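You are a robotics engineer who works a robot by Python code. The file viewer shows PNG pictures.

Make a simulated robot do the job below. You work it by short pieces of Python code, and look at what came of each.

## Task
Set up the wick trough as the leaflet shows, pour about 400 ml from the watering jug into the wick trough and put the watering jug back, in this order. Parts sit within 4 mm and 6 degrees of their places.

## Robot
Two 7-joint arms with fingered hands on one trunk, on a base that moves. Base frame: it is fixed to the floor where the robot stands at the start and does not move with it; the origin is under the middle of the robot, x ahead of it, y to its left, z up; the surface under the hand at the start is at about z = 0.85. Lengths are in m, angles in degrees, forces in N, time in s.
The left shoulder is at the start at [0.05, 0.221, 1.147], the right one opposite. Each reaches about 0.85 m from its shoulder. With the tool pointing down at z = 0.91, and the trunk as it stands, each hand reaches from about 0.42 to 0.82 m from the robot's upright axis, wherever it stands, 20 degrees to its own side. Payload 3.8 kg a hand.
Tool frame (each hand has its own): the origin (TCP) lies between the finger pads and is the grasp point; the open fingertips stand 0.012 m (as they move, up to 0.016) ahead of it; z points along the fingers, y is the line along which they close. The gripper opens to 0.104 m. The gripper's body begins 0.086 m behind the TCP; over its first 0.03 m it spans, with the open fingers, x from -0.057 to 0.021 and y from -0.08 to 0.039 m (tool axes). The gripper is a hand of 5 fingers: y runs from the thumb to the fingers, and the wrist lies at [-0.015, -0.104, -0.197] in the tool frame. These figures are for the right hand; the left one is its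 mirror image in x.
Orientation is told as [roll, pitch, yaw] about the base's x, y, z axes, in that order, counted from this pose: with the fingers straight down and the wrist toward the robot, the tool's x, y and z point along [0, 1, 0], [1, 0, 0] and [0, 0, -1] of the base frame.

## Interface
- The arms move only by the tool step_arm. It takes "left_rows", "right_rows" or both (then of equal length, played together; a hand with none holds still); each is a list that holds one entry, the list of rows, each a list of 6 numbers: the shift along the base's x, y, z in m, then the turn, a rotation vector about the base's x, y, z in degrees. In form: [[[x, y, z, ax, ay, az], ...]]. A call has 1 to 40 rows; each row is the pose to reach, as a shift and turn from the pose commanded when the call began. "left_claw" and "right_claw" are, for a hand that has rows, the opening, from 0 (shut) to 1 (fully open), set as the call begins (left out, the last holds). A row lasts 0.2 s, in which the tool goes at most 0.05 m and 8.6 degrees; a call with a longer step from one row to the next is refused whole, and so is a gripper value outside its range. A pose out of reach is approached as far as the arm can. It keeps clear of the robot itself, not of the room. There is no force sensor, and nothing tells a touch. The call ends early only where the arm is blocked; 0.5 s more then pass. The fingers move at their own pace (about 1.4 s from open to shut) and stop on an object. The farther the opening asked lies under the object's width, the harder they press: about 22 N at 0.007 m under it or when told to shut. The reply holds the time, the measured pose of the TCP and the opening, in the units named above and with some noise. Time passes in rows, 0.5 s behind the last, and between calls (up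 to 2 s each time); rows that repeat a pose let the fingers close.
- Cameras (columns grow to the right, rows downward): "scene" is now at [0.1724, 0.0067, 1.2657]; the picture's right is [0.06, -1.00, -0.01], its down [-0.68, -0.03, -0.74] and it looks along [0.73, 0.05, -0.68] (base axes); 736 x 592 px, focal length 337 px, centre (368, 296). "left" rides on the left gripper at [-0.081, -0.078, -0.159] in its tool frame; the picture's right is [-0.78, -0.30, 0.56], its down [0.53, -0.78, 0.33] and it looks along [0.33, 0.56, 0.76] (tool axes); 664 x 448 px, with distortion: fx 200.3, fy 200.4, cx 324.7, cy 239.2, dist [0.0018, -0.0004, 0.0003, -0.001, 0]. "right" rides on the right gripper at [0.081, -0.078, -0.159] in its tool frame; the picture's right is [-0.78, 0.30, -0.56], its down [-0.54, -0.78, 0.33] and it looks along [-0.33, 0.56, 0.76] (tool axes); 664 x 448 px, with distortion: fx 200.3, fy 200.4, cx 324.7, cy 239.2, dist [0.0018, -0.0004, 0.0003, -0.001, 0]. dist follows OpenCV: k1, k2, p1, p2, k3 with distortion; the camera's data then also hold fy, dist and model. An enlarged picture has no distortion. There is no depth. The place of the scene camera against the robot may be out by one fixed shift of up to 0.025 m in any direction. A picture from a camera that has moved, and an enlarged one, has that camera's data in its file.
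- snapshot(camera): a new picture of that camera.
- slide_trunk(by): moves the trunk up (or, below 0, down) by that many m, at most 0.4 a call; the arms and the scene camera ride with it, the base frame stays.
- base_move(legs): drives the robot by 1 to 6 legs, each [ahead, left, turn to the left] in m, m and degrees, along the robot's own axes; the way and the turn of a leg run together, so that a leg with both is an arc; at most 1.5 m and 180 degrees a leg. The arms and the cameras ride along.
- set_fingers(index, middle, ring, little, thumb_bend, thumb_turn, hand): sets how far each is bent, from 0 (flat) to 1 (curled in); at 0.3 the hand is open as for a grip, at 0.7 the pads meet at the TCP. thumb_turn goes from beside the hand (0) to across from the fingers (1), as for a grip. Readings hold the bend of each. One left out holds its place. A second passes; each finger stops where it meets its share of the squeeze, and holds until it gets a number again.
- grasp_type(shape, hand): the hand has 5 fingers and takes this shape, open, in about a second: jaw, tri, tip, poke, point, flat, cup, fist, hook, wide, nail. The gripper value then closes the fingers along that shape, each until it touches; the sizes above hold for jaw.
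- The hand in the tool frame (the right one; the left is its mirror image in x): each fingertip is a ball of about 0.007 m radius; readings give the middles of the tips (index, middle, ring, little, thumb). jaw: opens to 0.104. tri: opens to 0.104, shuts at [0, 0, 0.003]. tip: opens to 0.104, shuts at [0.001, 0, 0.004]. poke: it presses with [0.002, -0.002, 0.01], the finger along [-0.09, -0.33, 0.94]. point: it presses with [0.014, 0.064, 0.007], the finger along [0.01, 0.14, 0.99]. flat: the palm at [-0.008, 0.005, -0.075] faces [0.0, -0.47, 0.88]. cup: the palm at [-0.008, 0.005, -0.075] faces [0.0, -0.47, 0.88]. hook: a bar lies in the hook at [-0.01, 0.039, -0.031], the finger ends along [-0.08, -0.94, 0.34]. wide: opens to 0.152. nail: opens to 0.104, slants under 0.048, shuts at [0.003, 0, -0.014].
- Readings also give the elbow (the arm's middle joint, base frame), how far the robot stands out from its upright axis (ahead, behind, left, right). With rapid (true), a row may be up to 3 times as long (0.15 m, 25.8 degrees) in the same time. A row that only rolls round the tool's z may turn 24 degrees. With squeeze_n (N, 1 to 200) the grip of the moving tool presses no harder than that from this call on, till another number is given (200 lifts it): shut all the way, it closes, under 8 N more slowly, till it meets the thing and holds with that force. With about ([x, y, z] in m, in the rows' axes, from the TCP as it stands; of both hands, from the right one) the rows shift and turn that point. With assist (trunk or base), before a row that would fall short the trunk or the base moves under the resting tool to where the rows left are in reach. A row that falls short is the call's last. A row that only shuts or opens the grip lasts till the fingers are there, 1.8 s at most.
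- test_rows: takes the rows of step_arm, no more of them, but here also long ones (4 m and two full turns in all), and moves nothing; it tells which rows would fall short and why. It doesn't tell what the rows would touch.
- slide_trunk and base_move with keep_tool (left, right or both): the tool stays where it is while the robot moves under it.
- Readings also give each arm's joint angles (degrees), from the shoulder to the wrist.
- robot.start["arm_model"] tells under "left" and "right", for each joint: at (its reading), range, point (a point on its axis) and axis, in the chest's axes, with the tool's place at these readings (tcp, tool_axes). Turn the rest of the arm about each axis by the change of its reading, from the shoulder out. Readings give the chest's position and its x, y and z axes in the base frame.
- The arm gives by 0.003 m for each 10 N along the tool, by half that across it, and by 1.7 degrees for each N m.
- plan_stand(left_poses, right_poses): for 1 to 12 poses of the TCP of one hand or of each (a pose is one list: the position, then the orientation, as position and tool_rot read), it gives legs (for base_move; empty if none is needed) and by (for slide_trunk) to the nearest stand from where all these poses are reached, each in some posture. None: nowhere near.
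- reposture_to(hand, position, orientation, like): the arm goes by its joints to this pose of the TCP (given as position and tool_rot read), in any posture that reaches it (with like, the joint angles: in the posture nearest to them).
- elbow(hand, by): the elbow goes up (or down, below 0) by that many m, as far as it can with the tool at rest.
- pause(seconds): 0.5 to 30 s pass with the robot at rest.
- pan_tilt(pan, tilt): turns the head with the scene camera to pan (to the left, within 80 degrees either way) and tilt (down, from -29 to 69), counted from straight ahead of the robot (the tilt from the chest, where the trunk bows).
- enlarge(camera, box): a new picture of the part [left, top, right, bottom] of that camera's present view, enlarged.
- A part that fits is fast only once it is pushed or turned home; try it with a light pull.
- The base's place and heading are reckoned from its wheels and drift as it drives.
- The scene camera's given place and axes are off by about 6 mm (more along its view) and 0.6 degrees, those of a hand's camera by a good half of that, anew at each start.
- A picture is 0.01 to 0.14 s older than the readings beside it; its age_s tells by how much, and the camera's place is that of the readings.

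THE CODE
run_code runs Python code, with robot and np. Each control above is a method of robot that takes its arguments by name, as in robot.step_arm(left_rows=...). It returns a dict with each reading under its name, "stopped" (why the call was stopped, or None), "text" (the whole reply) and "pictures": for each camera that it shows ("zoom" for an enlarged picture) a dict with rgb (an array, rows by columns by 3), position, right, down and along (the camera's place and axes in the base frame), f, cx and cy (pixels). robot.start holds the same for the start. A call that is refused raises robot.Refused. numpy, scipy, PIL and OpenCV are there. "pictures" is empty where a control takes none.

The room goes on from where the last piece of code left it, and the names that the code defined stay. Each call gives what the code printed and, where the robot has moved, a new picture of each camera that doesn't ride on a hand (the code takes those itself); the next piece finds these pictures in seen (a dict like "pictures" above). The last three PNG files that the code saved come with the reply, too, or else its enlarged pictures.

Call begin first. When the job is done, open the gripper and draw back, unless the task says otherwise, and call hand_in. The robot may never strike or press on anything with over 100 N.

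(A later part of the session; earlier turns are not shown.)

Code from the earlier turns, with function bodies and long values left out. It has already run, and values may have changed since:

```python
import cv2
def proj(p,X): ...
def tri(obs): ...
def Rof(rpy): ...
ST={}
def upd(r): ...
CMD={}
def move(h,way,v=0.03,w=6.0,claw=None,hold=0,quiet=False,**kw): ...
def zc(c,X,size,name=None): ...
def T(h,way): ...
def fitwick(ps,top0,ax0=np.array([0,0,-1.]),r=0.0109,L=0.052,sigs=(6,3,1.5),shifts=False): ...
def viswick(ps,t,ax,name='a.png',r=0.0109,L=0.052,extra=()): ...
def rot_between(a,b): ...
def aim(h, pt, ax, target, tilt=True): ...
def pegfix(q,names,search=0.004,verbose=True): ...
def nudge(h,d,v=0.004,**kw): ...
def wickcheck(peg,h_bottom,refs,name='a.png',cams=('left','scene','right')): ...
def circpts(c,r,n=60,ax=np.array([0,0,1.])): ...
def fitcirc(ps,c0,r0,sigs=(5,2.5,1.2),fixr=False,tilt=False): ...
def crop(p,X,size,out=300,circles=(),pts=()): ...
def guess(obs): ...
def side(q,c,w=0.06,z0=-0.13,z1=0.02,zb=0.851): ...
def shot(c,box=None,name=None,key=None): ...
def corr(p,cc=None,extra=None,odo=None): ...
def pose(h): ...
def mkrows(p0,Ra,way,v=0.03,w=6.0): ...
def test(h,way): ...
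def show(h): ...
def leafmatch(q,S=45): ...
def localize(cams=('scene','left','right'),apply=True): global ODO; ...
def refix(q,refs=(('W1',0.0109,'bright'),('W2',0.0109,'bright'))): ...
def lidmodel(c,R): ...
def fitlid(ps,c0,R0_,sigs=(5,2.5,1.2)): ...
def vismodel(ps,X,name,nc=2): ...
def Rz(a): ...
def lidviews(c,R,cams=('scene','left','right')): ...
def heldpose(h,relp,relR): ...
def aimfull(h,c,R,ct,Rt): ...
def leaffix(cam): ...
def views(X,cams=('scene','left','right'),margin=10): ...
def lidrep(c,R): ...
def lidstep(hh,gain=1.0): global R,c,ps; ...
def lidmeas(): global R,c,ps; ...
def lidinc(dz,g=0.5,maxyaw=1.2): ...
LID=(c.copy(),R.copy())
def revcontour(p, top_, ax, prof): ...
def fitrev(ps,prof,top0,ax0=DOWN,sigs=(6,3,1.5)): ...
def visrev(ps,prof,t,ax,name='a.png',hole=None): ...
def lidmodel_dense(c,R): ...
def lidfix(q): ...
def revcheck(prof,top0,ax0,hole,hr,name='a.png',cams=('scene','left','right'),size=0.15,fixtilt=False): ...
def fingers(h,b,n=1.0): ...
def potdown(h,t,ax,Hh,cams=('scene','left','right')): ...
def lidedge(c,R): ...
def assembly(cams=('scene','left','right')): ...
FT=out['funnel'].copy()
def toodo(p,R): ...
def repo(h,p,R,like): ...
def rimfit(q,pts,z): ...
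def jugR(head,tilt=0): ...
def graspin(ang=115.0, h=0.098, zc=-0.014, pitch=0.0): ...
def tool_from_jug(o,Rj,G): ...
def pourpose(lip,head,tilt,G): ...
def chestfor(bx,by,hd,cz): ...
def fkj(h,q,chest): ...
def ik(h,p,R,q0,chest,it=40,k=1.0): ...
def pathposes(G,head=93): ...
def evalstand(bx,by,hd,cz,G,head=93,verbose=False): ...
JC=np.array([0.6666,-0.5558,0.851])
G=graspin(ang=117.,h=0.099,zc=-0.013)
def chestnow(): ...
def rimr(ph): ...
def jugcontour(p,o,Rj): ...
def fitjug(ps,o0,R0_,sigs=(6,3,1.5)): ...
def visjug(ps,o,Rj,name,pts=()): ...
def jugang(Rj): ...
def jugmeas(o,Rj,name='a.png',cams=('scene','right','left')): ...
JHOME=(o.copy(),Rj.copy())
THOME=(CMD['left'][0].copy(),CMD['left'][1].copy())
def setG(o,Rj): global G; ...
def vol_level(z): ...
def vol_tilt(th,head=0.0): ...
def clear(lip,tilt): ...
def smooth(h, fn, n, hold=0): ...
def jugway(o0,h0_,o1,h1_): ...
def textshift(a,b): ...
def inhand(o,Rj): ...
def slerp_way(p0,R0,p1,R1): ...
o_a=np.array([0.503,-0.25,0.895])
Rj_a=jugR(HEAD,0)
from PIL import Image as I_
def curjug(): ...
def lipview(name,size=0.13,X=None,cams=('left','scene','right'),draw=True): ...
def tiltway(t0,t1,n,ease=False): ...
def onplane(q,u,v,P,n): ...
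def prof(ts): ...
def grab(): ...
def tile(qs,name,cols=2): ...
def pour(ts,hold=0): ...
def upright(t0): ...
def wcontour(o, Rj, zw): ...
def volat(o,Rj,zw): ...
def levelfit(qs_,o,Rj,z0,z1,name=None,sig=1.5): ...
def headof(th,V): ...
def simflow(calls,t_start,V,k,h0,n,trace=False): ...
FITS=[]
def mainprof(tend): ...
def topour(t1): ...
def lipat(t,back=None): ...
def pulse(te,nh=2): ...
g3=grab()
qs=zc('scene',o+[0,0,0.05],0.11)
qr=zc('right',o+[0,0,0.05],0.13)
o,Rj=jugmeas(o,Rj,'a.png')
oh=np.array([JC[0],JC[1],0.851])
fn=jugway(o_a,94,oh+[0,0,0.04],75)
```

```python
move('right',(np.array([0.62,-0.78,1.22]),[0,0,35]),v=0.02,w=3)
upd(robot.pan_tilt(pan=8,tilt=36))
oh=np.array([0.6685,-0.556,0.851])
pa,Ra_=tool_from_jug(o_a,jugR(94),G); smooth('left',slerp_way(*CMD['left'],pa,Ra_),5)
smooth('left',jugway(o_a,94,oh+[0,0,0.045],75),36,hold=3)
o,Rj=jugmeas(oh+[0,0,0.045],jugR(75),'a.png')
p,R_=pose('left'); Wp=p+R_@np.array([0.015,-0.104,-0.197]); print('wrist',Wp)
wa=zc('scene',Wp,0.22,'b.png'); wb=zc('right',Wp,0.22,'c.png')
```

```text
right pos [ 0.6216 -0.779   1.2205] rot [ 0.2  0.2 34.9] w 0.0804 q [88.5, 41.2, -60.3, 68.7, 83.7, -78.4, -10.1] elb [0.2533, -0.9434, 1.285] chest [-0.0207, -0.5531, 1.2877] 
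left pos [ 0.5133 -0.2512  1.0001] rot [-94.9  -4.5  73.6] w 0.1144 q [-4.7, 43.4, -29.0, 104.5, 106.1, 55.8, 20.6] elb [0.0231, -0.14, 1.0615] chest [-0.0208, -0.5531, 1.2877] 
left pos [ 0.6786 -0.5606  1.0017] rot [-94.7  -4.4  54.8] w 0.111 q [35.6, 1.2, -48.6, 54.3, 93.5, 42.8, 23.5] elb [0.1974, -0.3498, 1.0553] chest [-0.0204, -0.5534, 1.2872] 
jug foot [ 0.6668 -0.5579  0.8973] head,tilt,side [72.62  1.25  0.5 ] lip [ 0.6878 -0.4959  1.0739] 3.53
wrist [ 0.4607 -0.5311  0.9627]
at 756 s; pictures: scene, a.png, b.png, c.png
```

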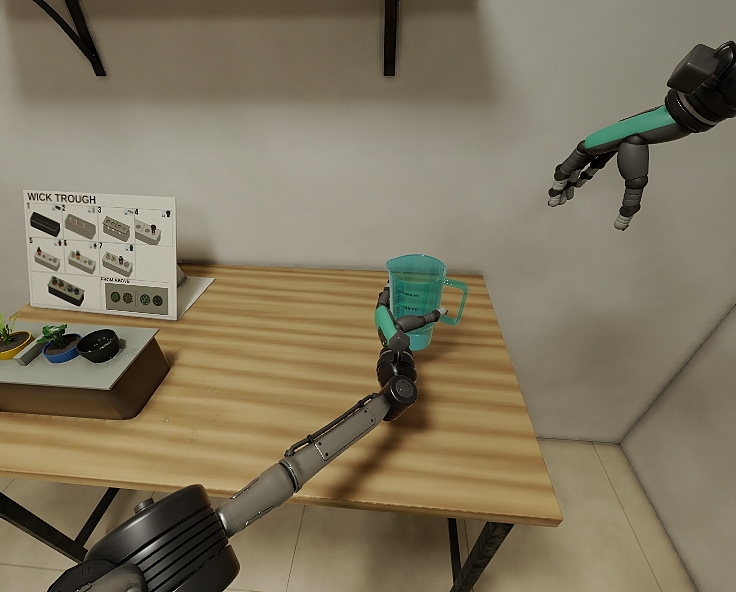

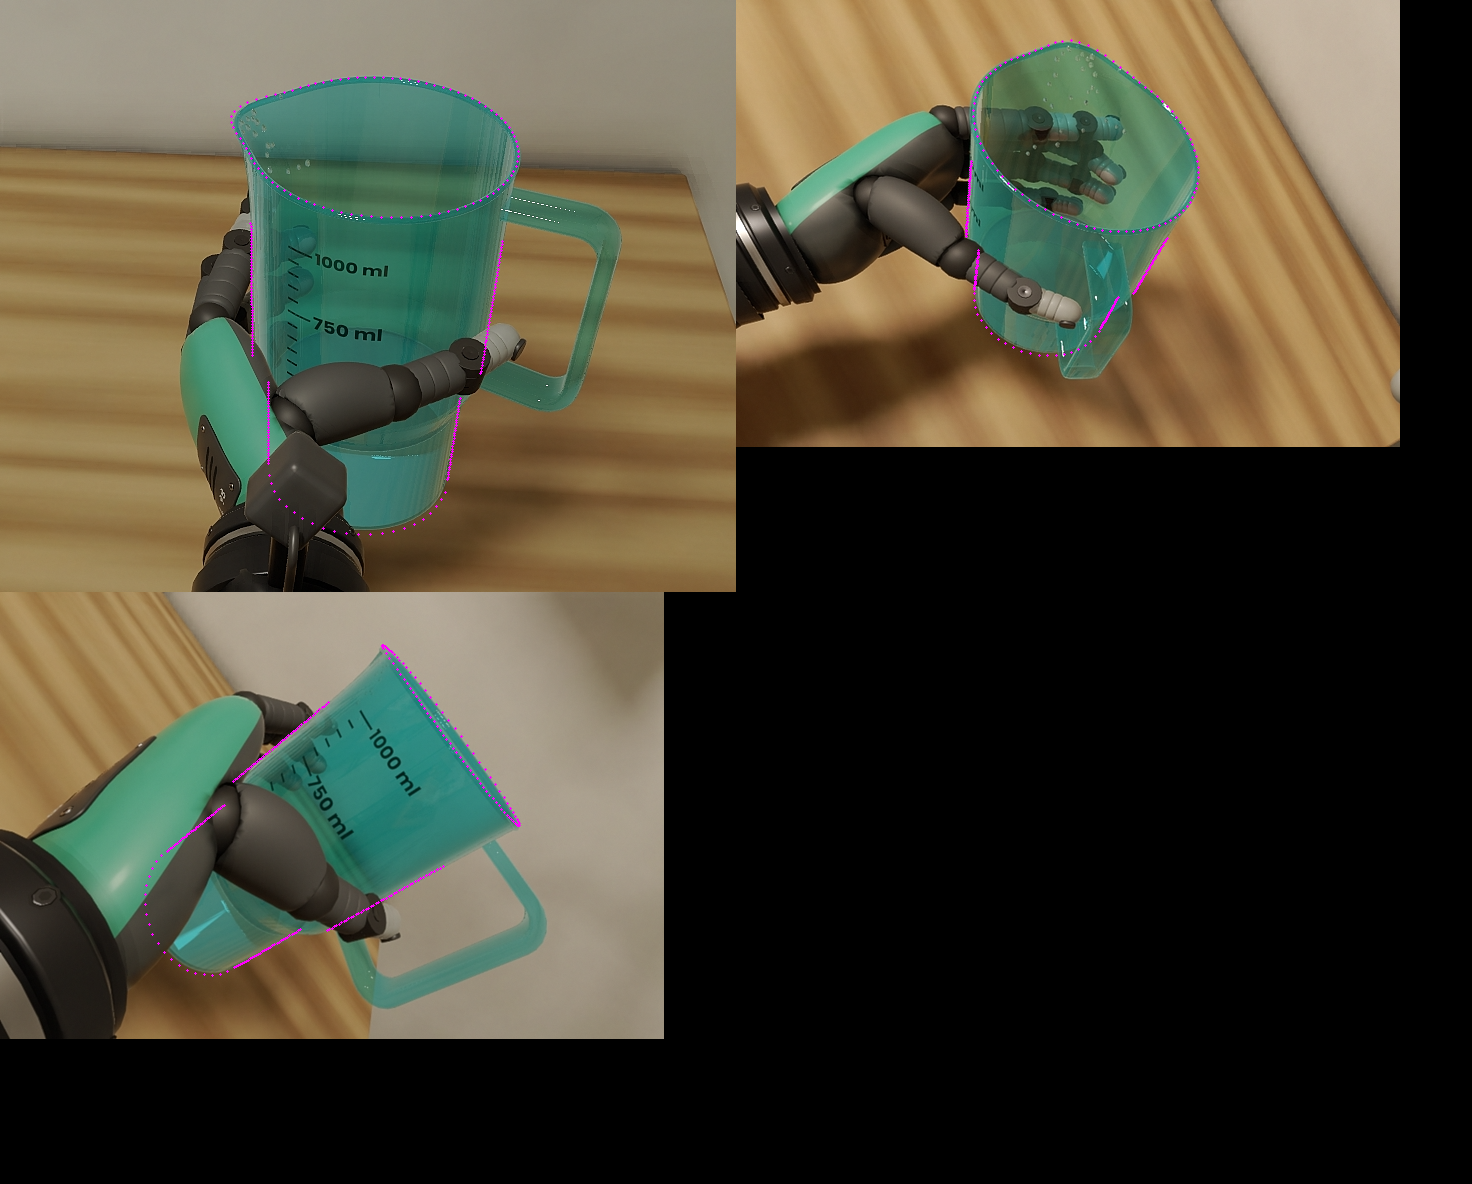

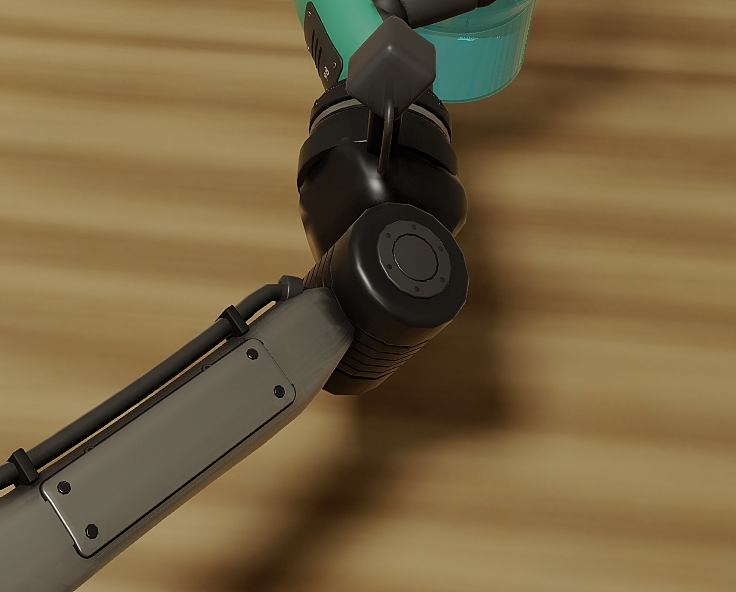

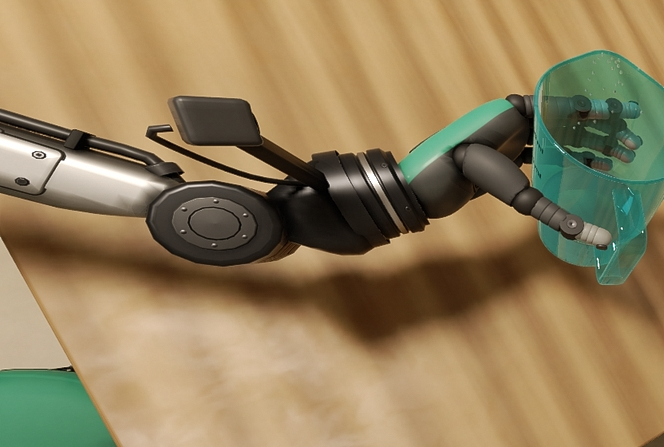

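```python
Xc,e=tri([(wa,414,258),(wb,214,223)]); print(Xc,e,Xc-Wp,np.linalg.norm(Xc-Wp))
ax=(Xc-Wp)/np.linalg.norm(Xc-Wp)
X1=onplane(wa,468,275,Xc,ax); X2=onplane(wb,146,222,Xc,ax); print('r',np.linalg.norm(X1-Xc),np.linalg.norm(X2-Xc))
im=np.asarray(wa['rgb']).astype(np.uint8).copy()
e1=np.cross(ax,[0,0,1]);e1/=np.linalg.norm(e1);e2=np.cross(ax,e1);a=np.linspace(0,2*np.pi,30)
for L_,col in [(0.035,(0,255,0)),(0.045,(255,0,255)),(0.055,(255,255,0))]:
    C=Wp-ax*L_+0.027*(np.outer(np.cos(a),e1)+np.outer(np.sin(a),e2)); print(L_,'lowest after set-down above table',C[:,2].min()-0.046-0.851)
    for u,v in proj(wa,C): cv2.circle(im,(int(u),int(v)),1,col,-1)
I_.fromarray(im).save('a.png')
```

```text
[ 0.4555 -0.5461  0.996 ] [2.151812643080645e-05, 2.1518126430771024e-05] [-0.0052 -0.015   0.0332] 0.036856454732308225
r 0.022008619408081898 0.02302438013133025
0.035 lowest after set-down above table 0.02251135437117302
0.045 lowest after set-down above table 0.013491484214345095
0.055 lowest after set-down above table 0.00447161405751717
at 756 s; pictures: a.png
```

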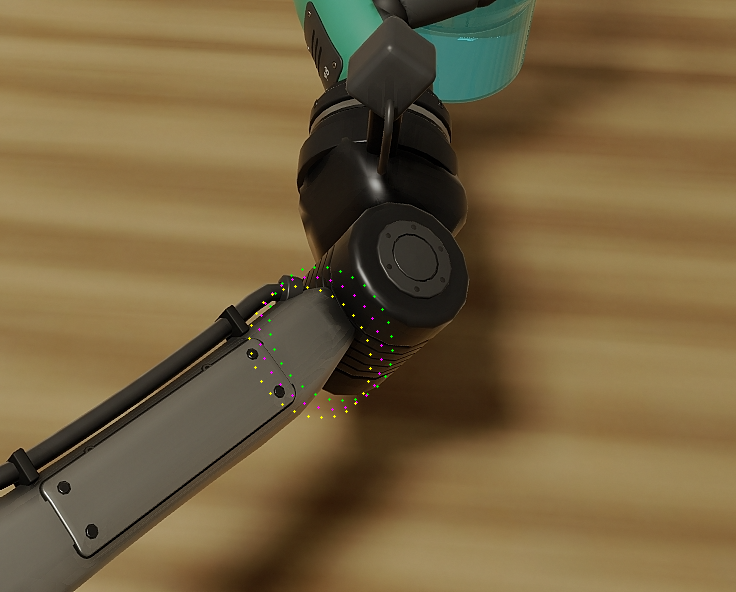

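```python
o,Rj=jugmeas(o,Rj,'a.png'); setG(o,Rj)
pa,Ra_=tool_from_jug(oh+[0,0,0.020],jugR(75),G); smooth('left',slerp_way(*CMD['left'],pa,Ra_),10,hold=2)
nudge('left',[0,0,-0.016],v=0.003,hold=3)
o,Rj=jugmeas(oh+[0,0,0.004],jugR(75),'a.png'); print(ST['left_bend'])
```

```text
jug foot [ 0.6666 -0.5578  0.8972] head,tilt,side [73.39  1.26  0.6 ] lip [ 0.6871 -0.4957  1.0738] 3.63
left pos [ 0.6788 -0.5586  0.9754] rot [-95.1  -6.3  56.2] w 0.111 q [38.2, -2.1, -51.7, 43.0, 87.5, 46.9, 32.9] elb [0.2078, -0.3683, 1.0631] chest [-0.0205, -0.5533, 1.2872] 
left pos [ 0.6797 -0.5594  0.9582] rot [-95.1  -6.3  56.2] w 0.1109 q [43.4, -2.4, -65.1, 35.7, 96.9, 52.0, 38.9] elb [0.2213, -0.3729, 1.0746] chest [-0.0204, -0.5534, 1.2872] 
jug foot [ 0.6694 -0.555   0.8549] head,tilt,side [76.14 -0.64 -0.09] lip [ 0.6834 -0.4972  1.0336] 3.55
[0.25, 0.38, 0.39, 0.45, 0.37, 0.97]
at 761 s; pictures: scene, a.png
```

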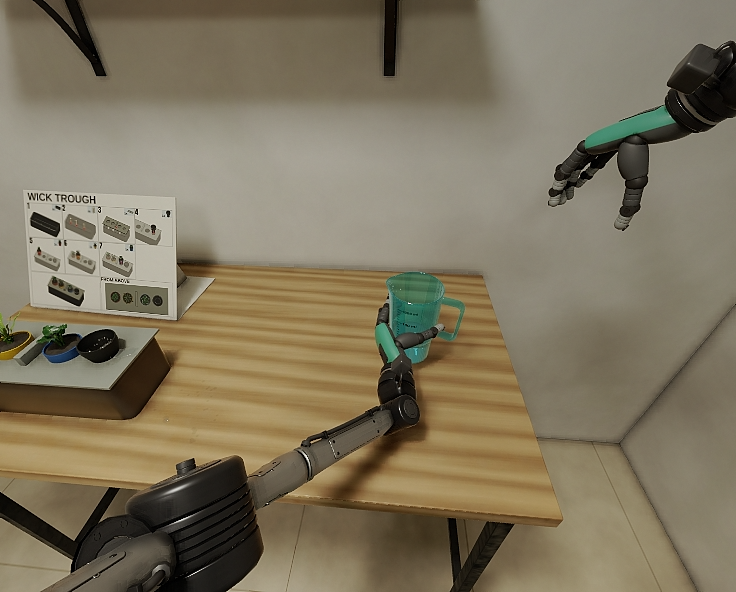

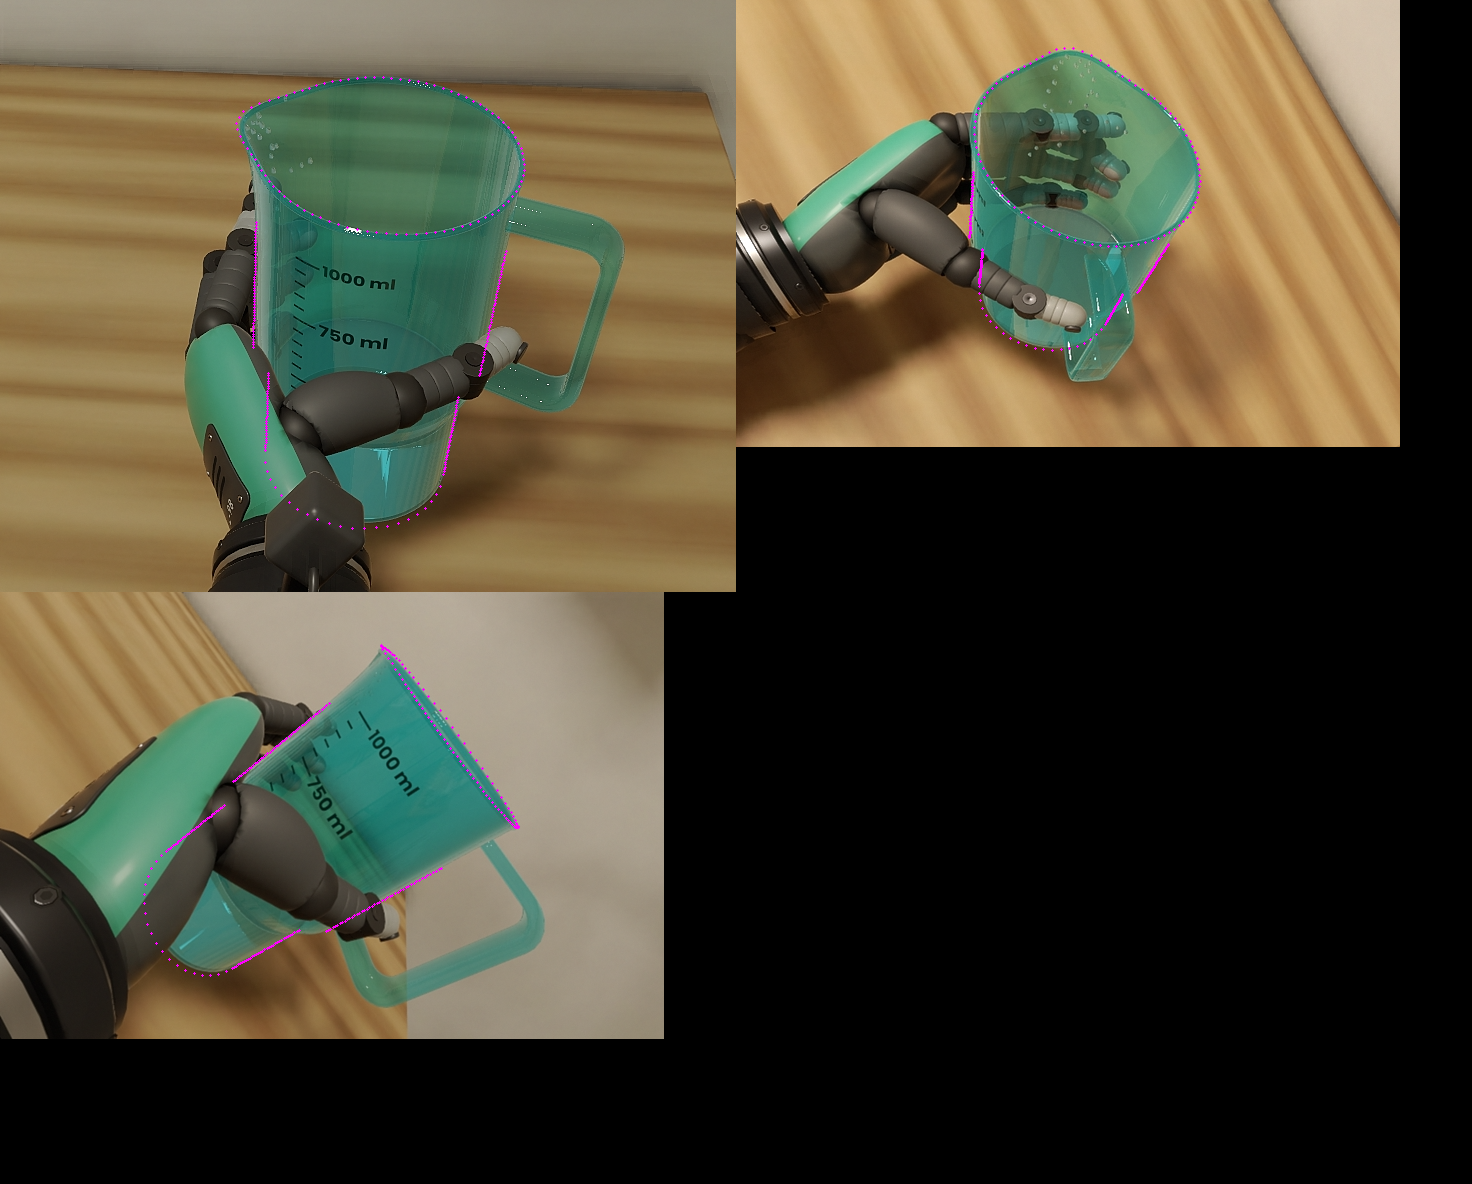

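```python
nudge('left',[-0.001,-0.001,-0.0046],v=0.001,hold=4)
o1,Rj1=jugmeas(oh,jugR(75),'b.png')
if o1[2]<0.8532:
    r=upd(robot.set_fingers(hand='left',index=0.22,middle=0.31,ring=0.31,little=0.34,thumb_bend=0.22)); print(r['stopped'],ST['left_bend'])
    r=upd(robot.set_fingers(hand='left',index=0.16,middle=0.2,ring=0.2,little=0.2,thumb_bend=0.15)); print(r['stopped'],ST['left_bend'])
    r=upd(robot.set_fingers(hand='left',index=0.08,middle=0.08,ring=0.08,little=0.08,thumb_bend=0.08)); print(r['stopped'],ST['left_bend'],ST['left_fingertips'])
    upd(robot.pause(seconds=1.5)); show('left')
    o,Rj=jugmeas(oh,jugR(75),'a.png'); inhand(o,Rj)
```

```text
left pos [ 0.6796 -0.5609  0.9559] rot [-95.2  -6.1  56.2] w 0.1109 q [46.6, -1.9, -75.5, 34.3, 106.5, 55.2, 40.5] elb [0.2294, -0.3717, 1.0844] chest [-0.0208, -0.5534, 1.2874] 
jug foot [ 0.6699 -0.5572  0.8513] head,tilt,side [76.85 -0.03 -0.45] lip [ 0.6825 -0.4971  1.0293] 3.38
None [0.22, 0.31, 0.31, 0.34, 0.2, 1.0]
None [0.16, 0.2, 0.2, 0.2, 0.2, 1.0]
None [0.09, 0.09, 0.08, 0.09, 0.1, 1.0] [[-0.0098, 0.0875, -0.0148], [0.0119, 0.0944, -0.0097], [0.031, 0.0891, -0.0147], [0.0506, 0.0724, -0.0307], [0.0079, -0.0751, -0.0069]]
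left pos [ 0.6765 -0.5604  0.9549] rot [-95.2  -6.2  56.2] w 0.1487 q [46.5, -1.9, -75.6, 34.1, 106.3, 55.3, 40.7] elb [0.2313, -0.3693, 1.0847] chest [-0.0209, -0.5534, 1.2874] 
jug foot [ 0.6693 -0.5558  0.8512] head,tilt,side [75.04  0.08  0.39] lip [ 0.6864 -0.4965  1.0291] 3.33
axis in tool [-0.9891  0.1116  0.0961] spout [ 0.0741  0.941  -0.3303] centre at x=0 [ 0.      0.0001 -0.0079] height 0.10298569261566141
   index r 86.2 ang -14 z 122
   middle r 96.7 ang -18 z 102
   ring r 92.0 ang -16 z 82
   little r 79.7 ang -6 z 59
   thumb r 73.9 ang 163 z 87
at 768 s; pictures: scene, b.png, a.png
```

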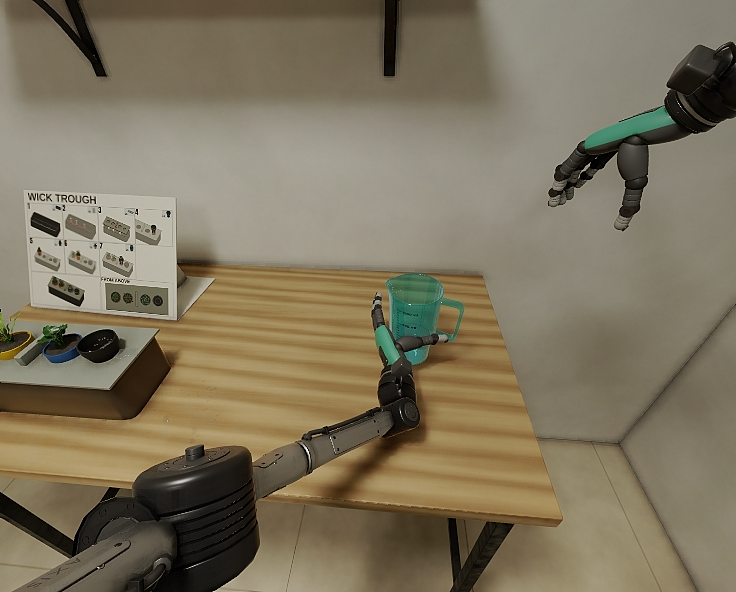

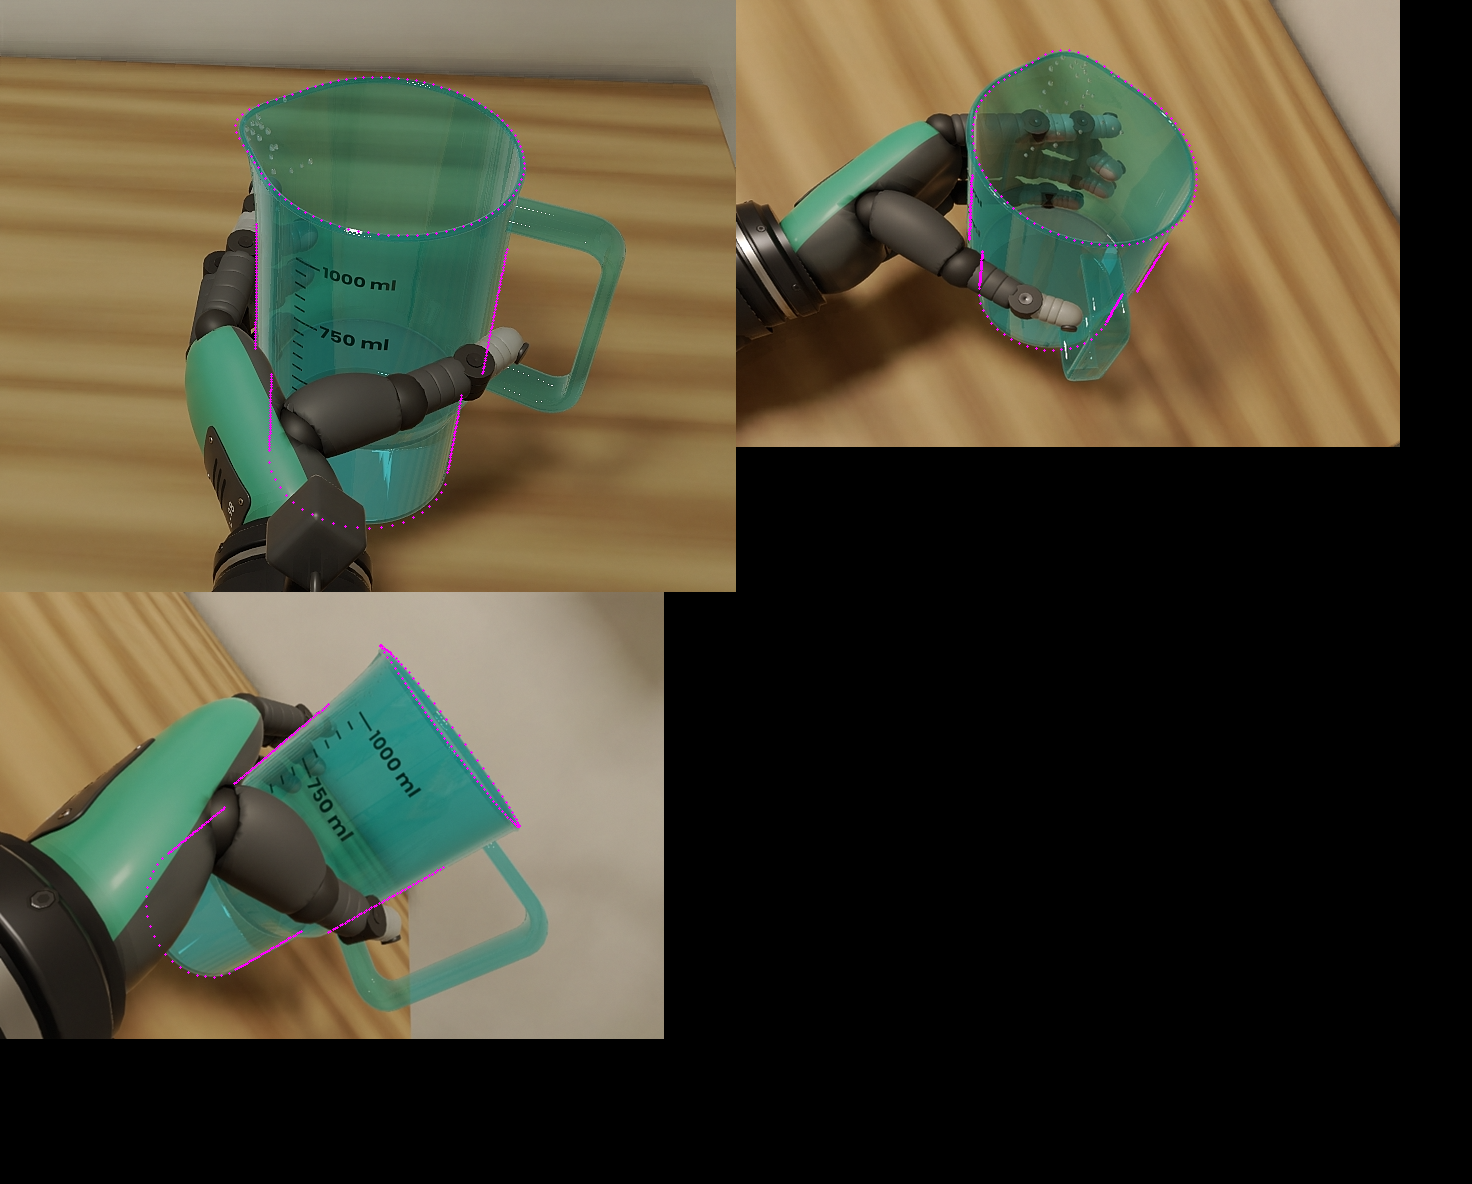

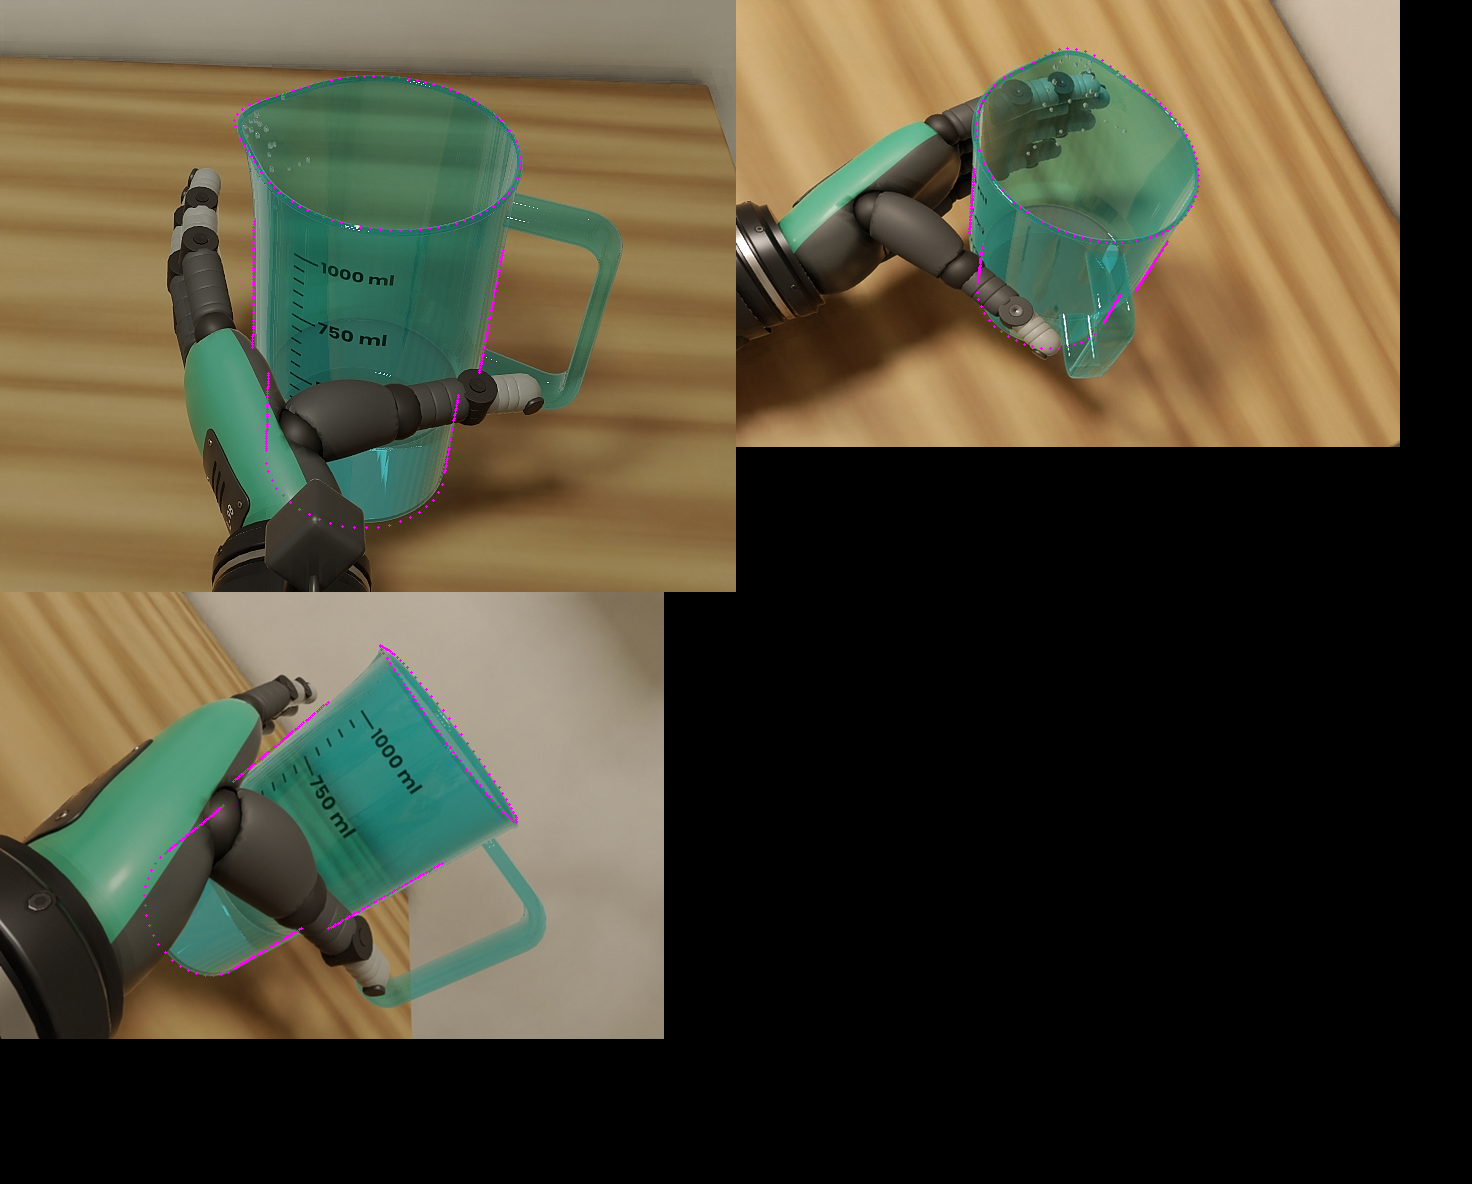

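```python
p,R_=CMD['left']; zt=R_[:,2].copy(); zt[2]=0; zt/=np.linalg.norm(zt)
move('left',[(p-zt*0.04+[0,0,0.005],R_)],v=0.005)
move('left',[(p-zt*0.14+[0,0,0.03],R_)],v=0.012)
p2=p-zt*0.14+[0,0,0.03]
print(T('left',[(p2+[-0.04,0.10,0.12],R_)]))
move('left',[(p2+[-0.04,0.10,0.12],R_)],v=0.02,hold=3)
o,Rj=jugmeas(o,Rj,'a.png')
qs=zc('scene',o+[0,0,0.05],0.11); qr=zc('right',o+[0,0,0.05],0.13); ql=zc('left',o+[0,0,0.05],0.13)
levelfit([qs,qr,ql],o,Rj,o[2]+0.042,o[2]+0.064,'b.png')
```

```text
left pos [ 0.6458 -0.5389  0.9597] rot [-95.2  -6.2  56.2] w 0.1487 q [41.9, 10.1, -75.1, 55.4, 110.2, 58.8, 31.6] elb [0.2133, -0.311, 1.0644] chest [-0.0203, -0.5533, 1.2858] 
left pos [ 0.5614 -0.4814  0.9854] rot [-95.1  -6.2  56.2] w 0.1487 q [32.5, 30.9, -73.6, 88.4, 112.8, 65.2, 21.3] elb [0.1657, -0.2103, 1.0641] chest [-0.0202, -0.5534, 1.2859] 
every row is in reach
left fingertips at the last pose, as now bent (base frame): [[0.556, -0.303, 1.121], [0.567, -0.298, 1.102], [0.562, -0.3, 1.081], [0.542, -0.305, 1.058], [0.476, -0.441, 1.087]]
left pos [ 0.523  -0.3812  1.1054] rot [-95.2  -6.2  56.2] w 0.1487 q [30.9, 58.7, -65.1, 120.5, 126.3, 63.8, 13.5] elb [0.117, -0.0986, 1.1394] chest [-0.0203, -0.5534, 1.2862] 
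jug foot [ 0.669  -0.5561  0.8523] head,tilt,side [77.6   0.15  0.2 ] lip [ 0.6829 -0.4957  1.0302] 3.48
scene level 49.5 vol 248 score 1.83 median 1.15
right level 51.6 vol 259 score 2.27 median 1.36
left level 49.8 vol 250 score 1.6 median 1.13
at 775 s; pictures: scene, a.png, b.png
```

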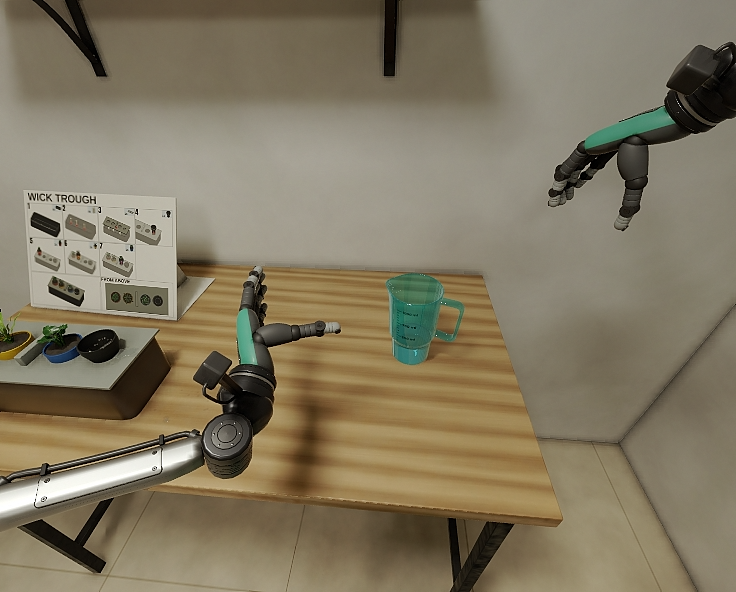

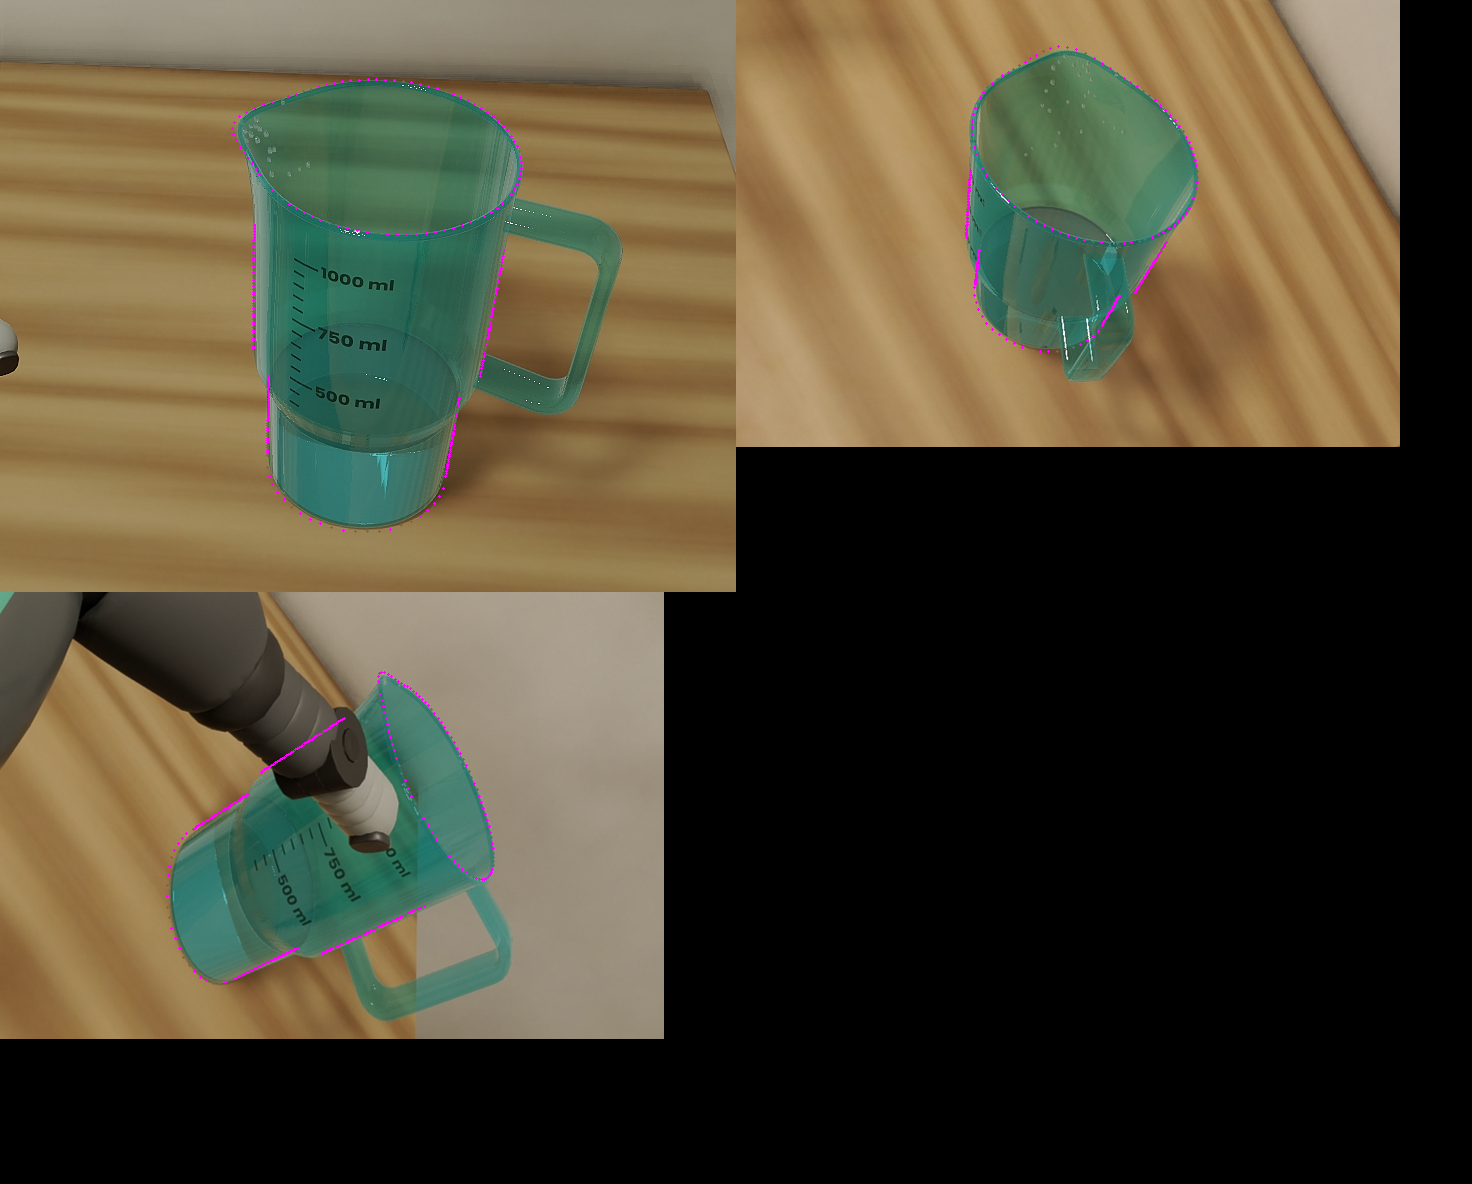

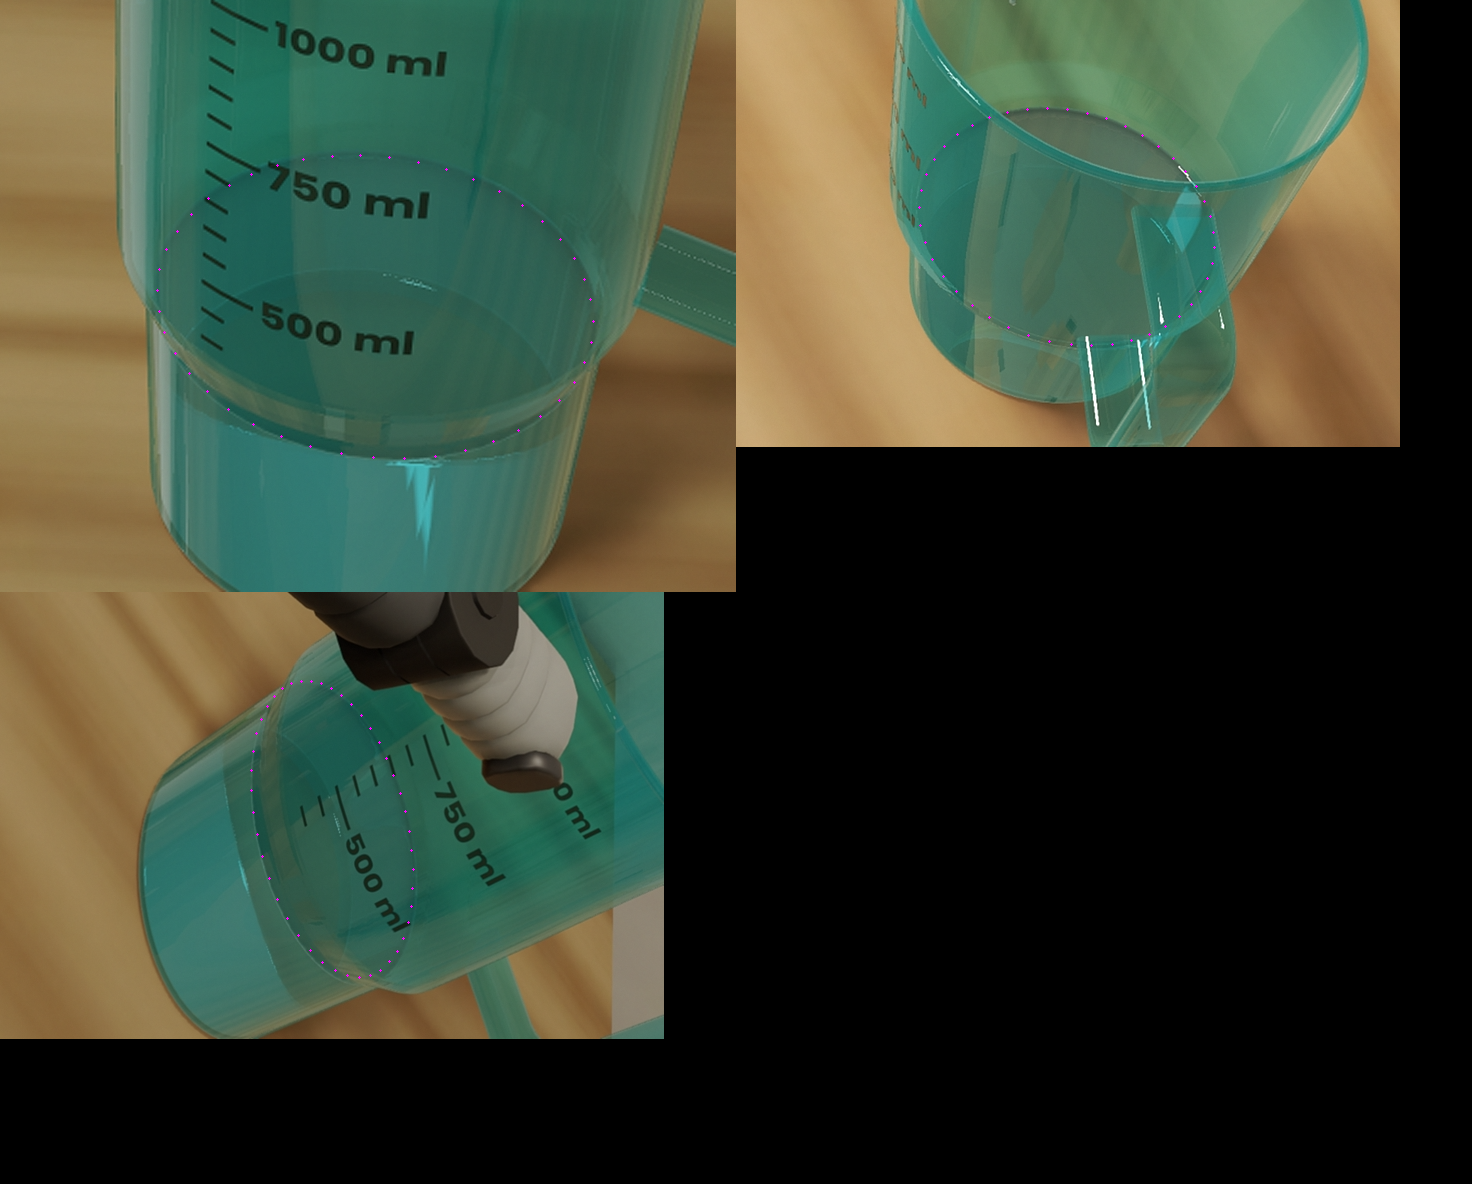

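```python
upd(robot.pan_tilt(pan=45,tilt=30))
way=(np.array([0.52,-0.27,1.10]),Rof([-95,0,85]))
print(T('left',[way]))
move('left',way,v=0.02,w=4,hold=3)
shot('left',None,'b.png')
res=assembly(cams=('scene','left'))
zc('scene',LID[0]+[0,0,-0.02],0.36,'c.png')
```

```text
every row is in reach
left fingertips at the last pose, as now bent (base frame): [[0.51, -0.184, 1.108], [0.517, -0.175, 1.088], [0.513, -0.182, 1.067], [0.498, -0.198, 1.046], [0.505, -0.346, 1.091]]
left pos [ 0.52   -0.2715  1.1014] rot [-95.1   0.   84.5] w 0.1487 q [27.3, 56.6, -58.7, 119.2, 135.7, 87.9, 10.1] elb [0.112, -0.1014, 1.1258] chest [-0.0204, -0.5533, 1.2859] 
{'scene': True, 'left': True}
lid along,across,up mm [-2.7  2.  -4.2] rot [ 2.04 -0.35 -0.42]
red [-2.3 -4.7 24.1] tilt [-0.3  0.2] 3.57
yellow [-3.3 -5.1 23.7] tilt [0.1 0.1] 3.94
blue [-1.6 -2.4 22.7] tilt [-0.1  0.1] 3.32
funnel [-0.5 -2.3 37.8] tilt [0.2 1.2] 3.57
at 779 s; pictures: scene, b.png, a.png, c.png
```

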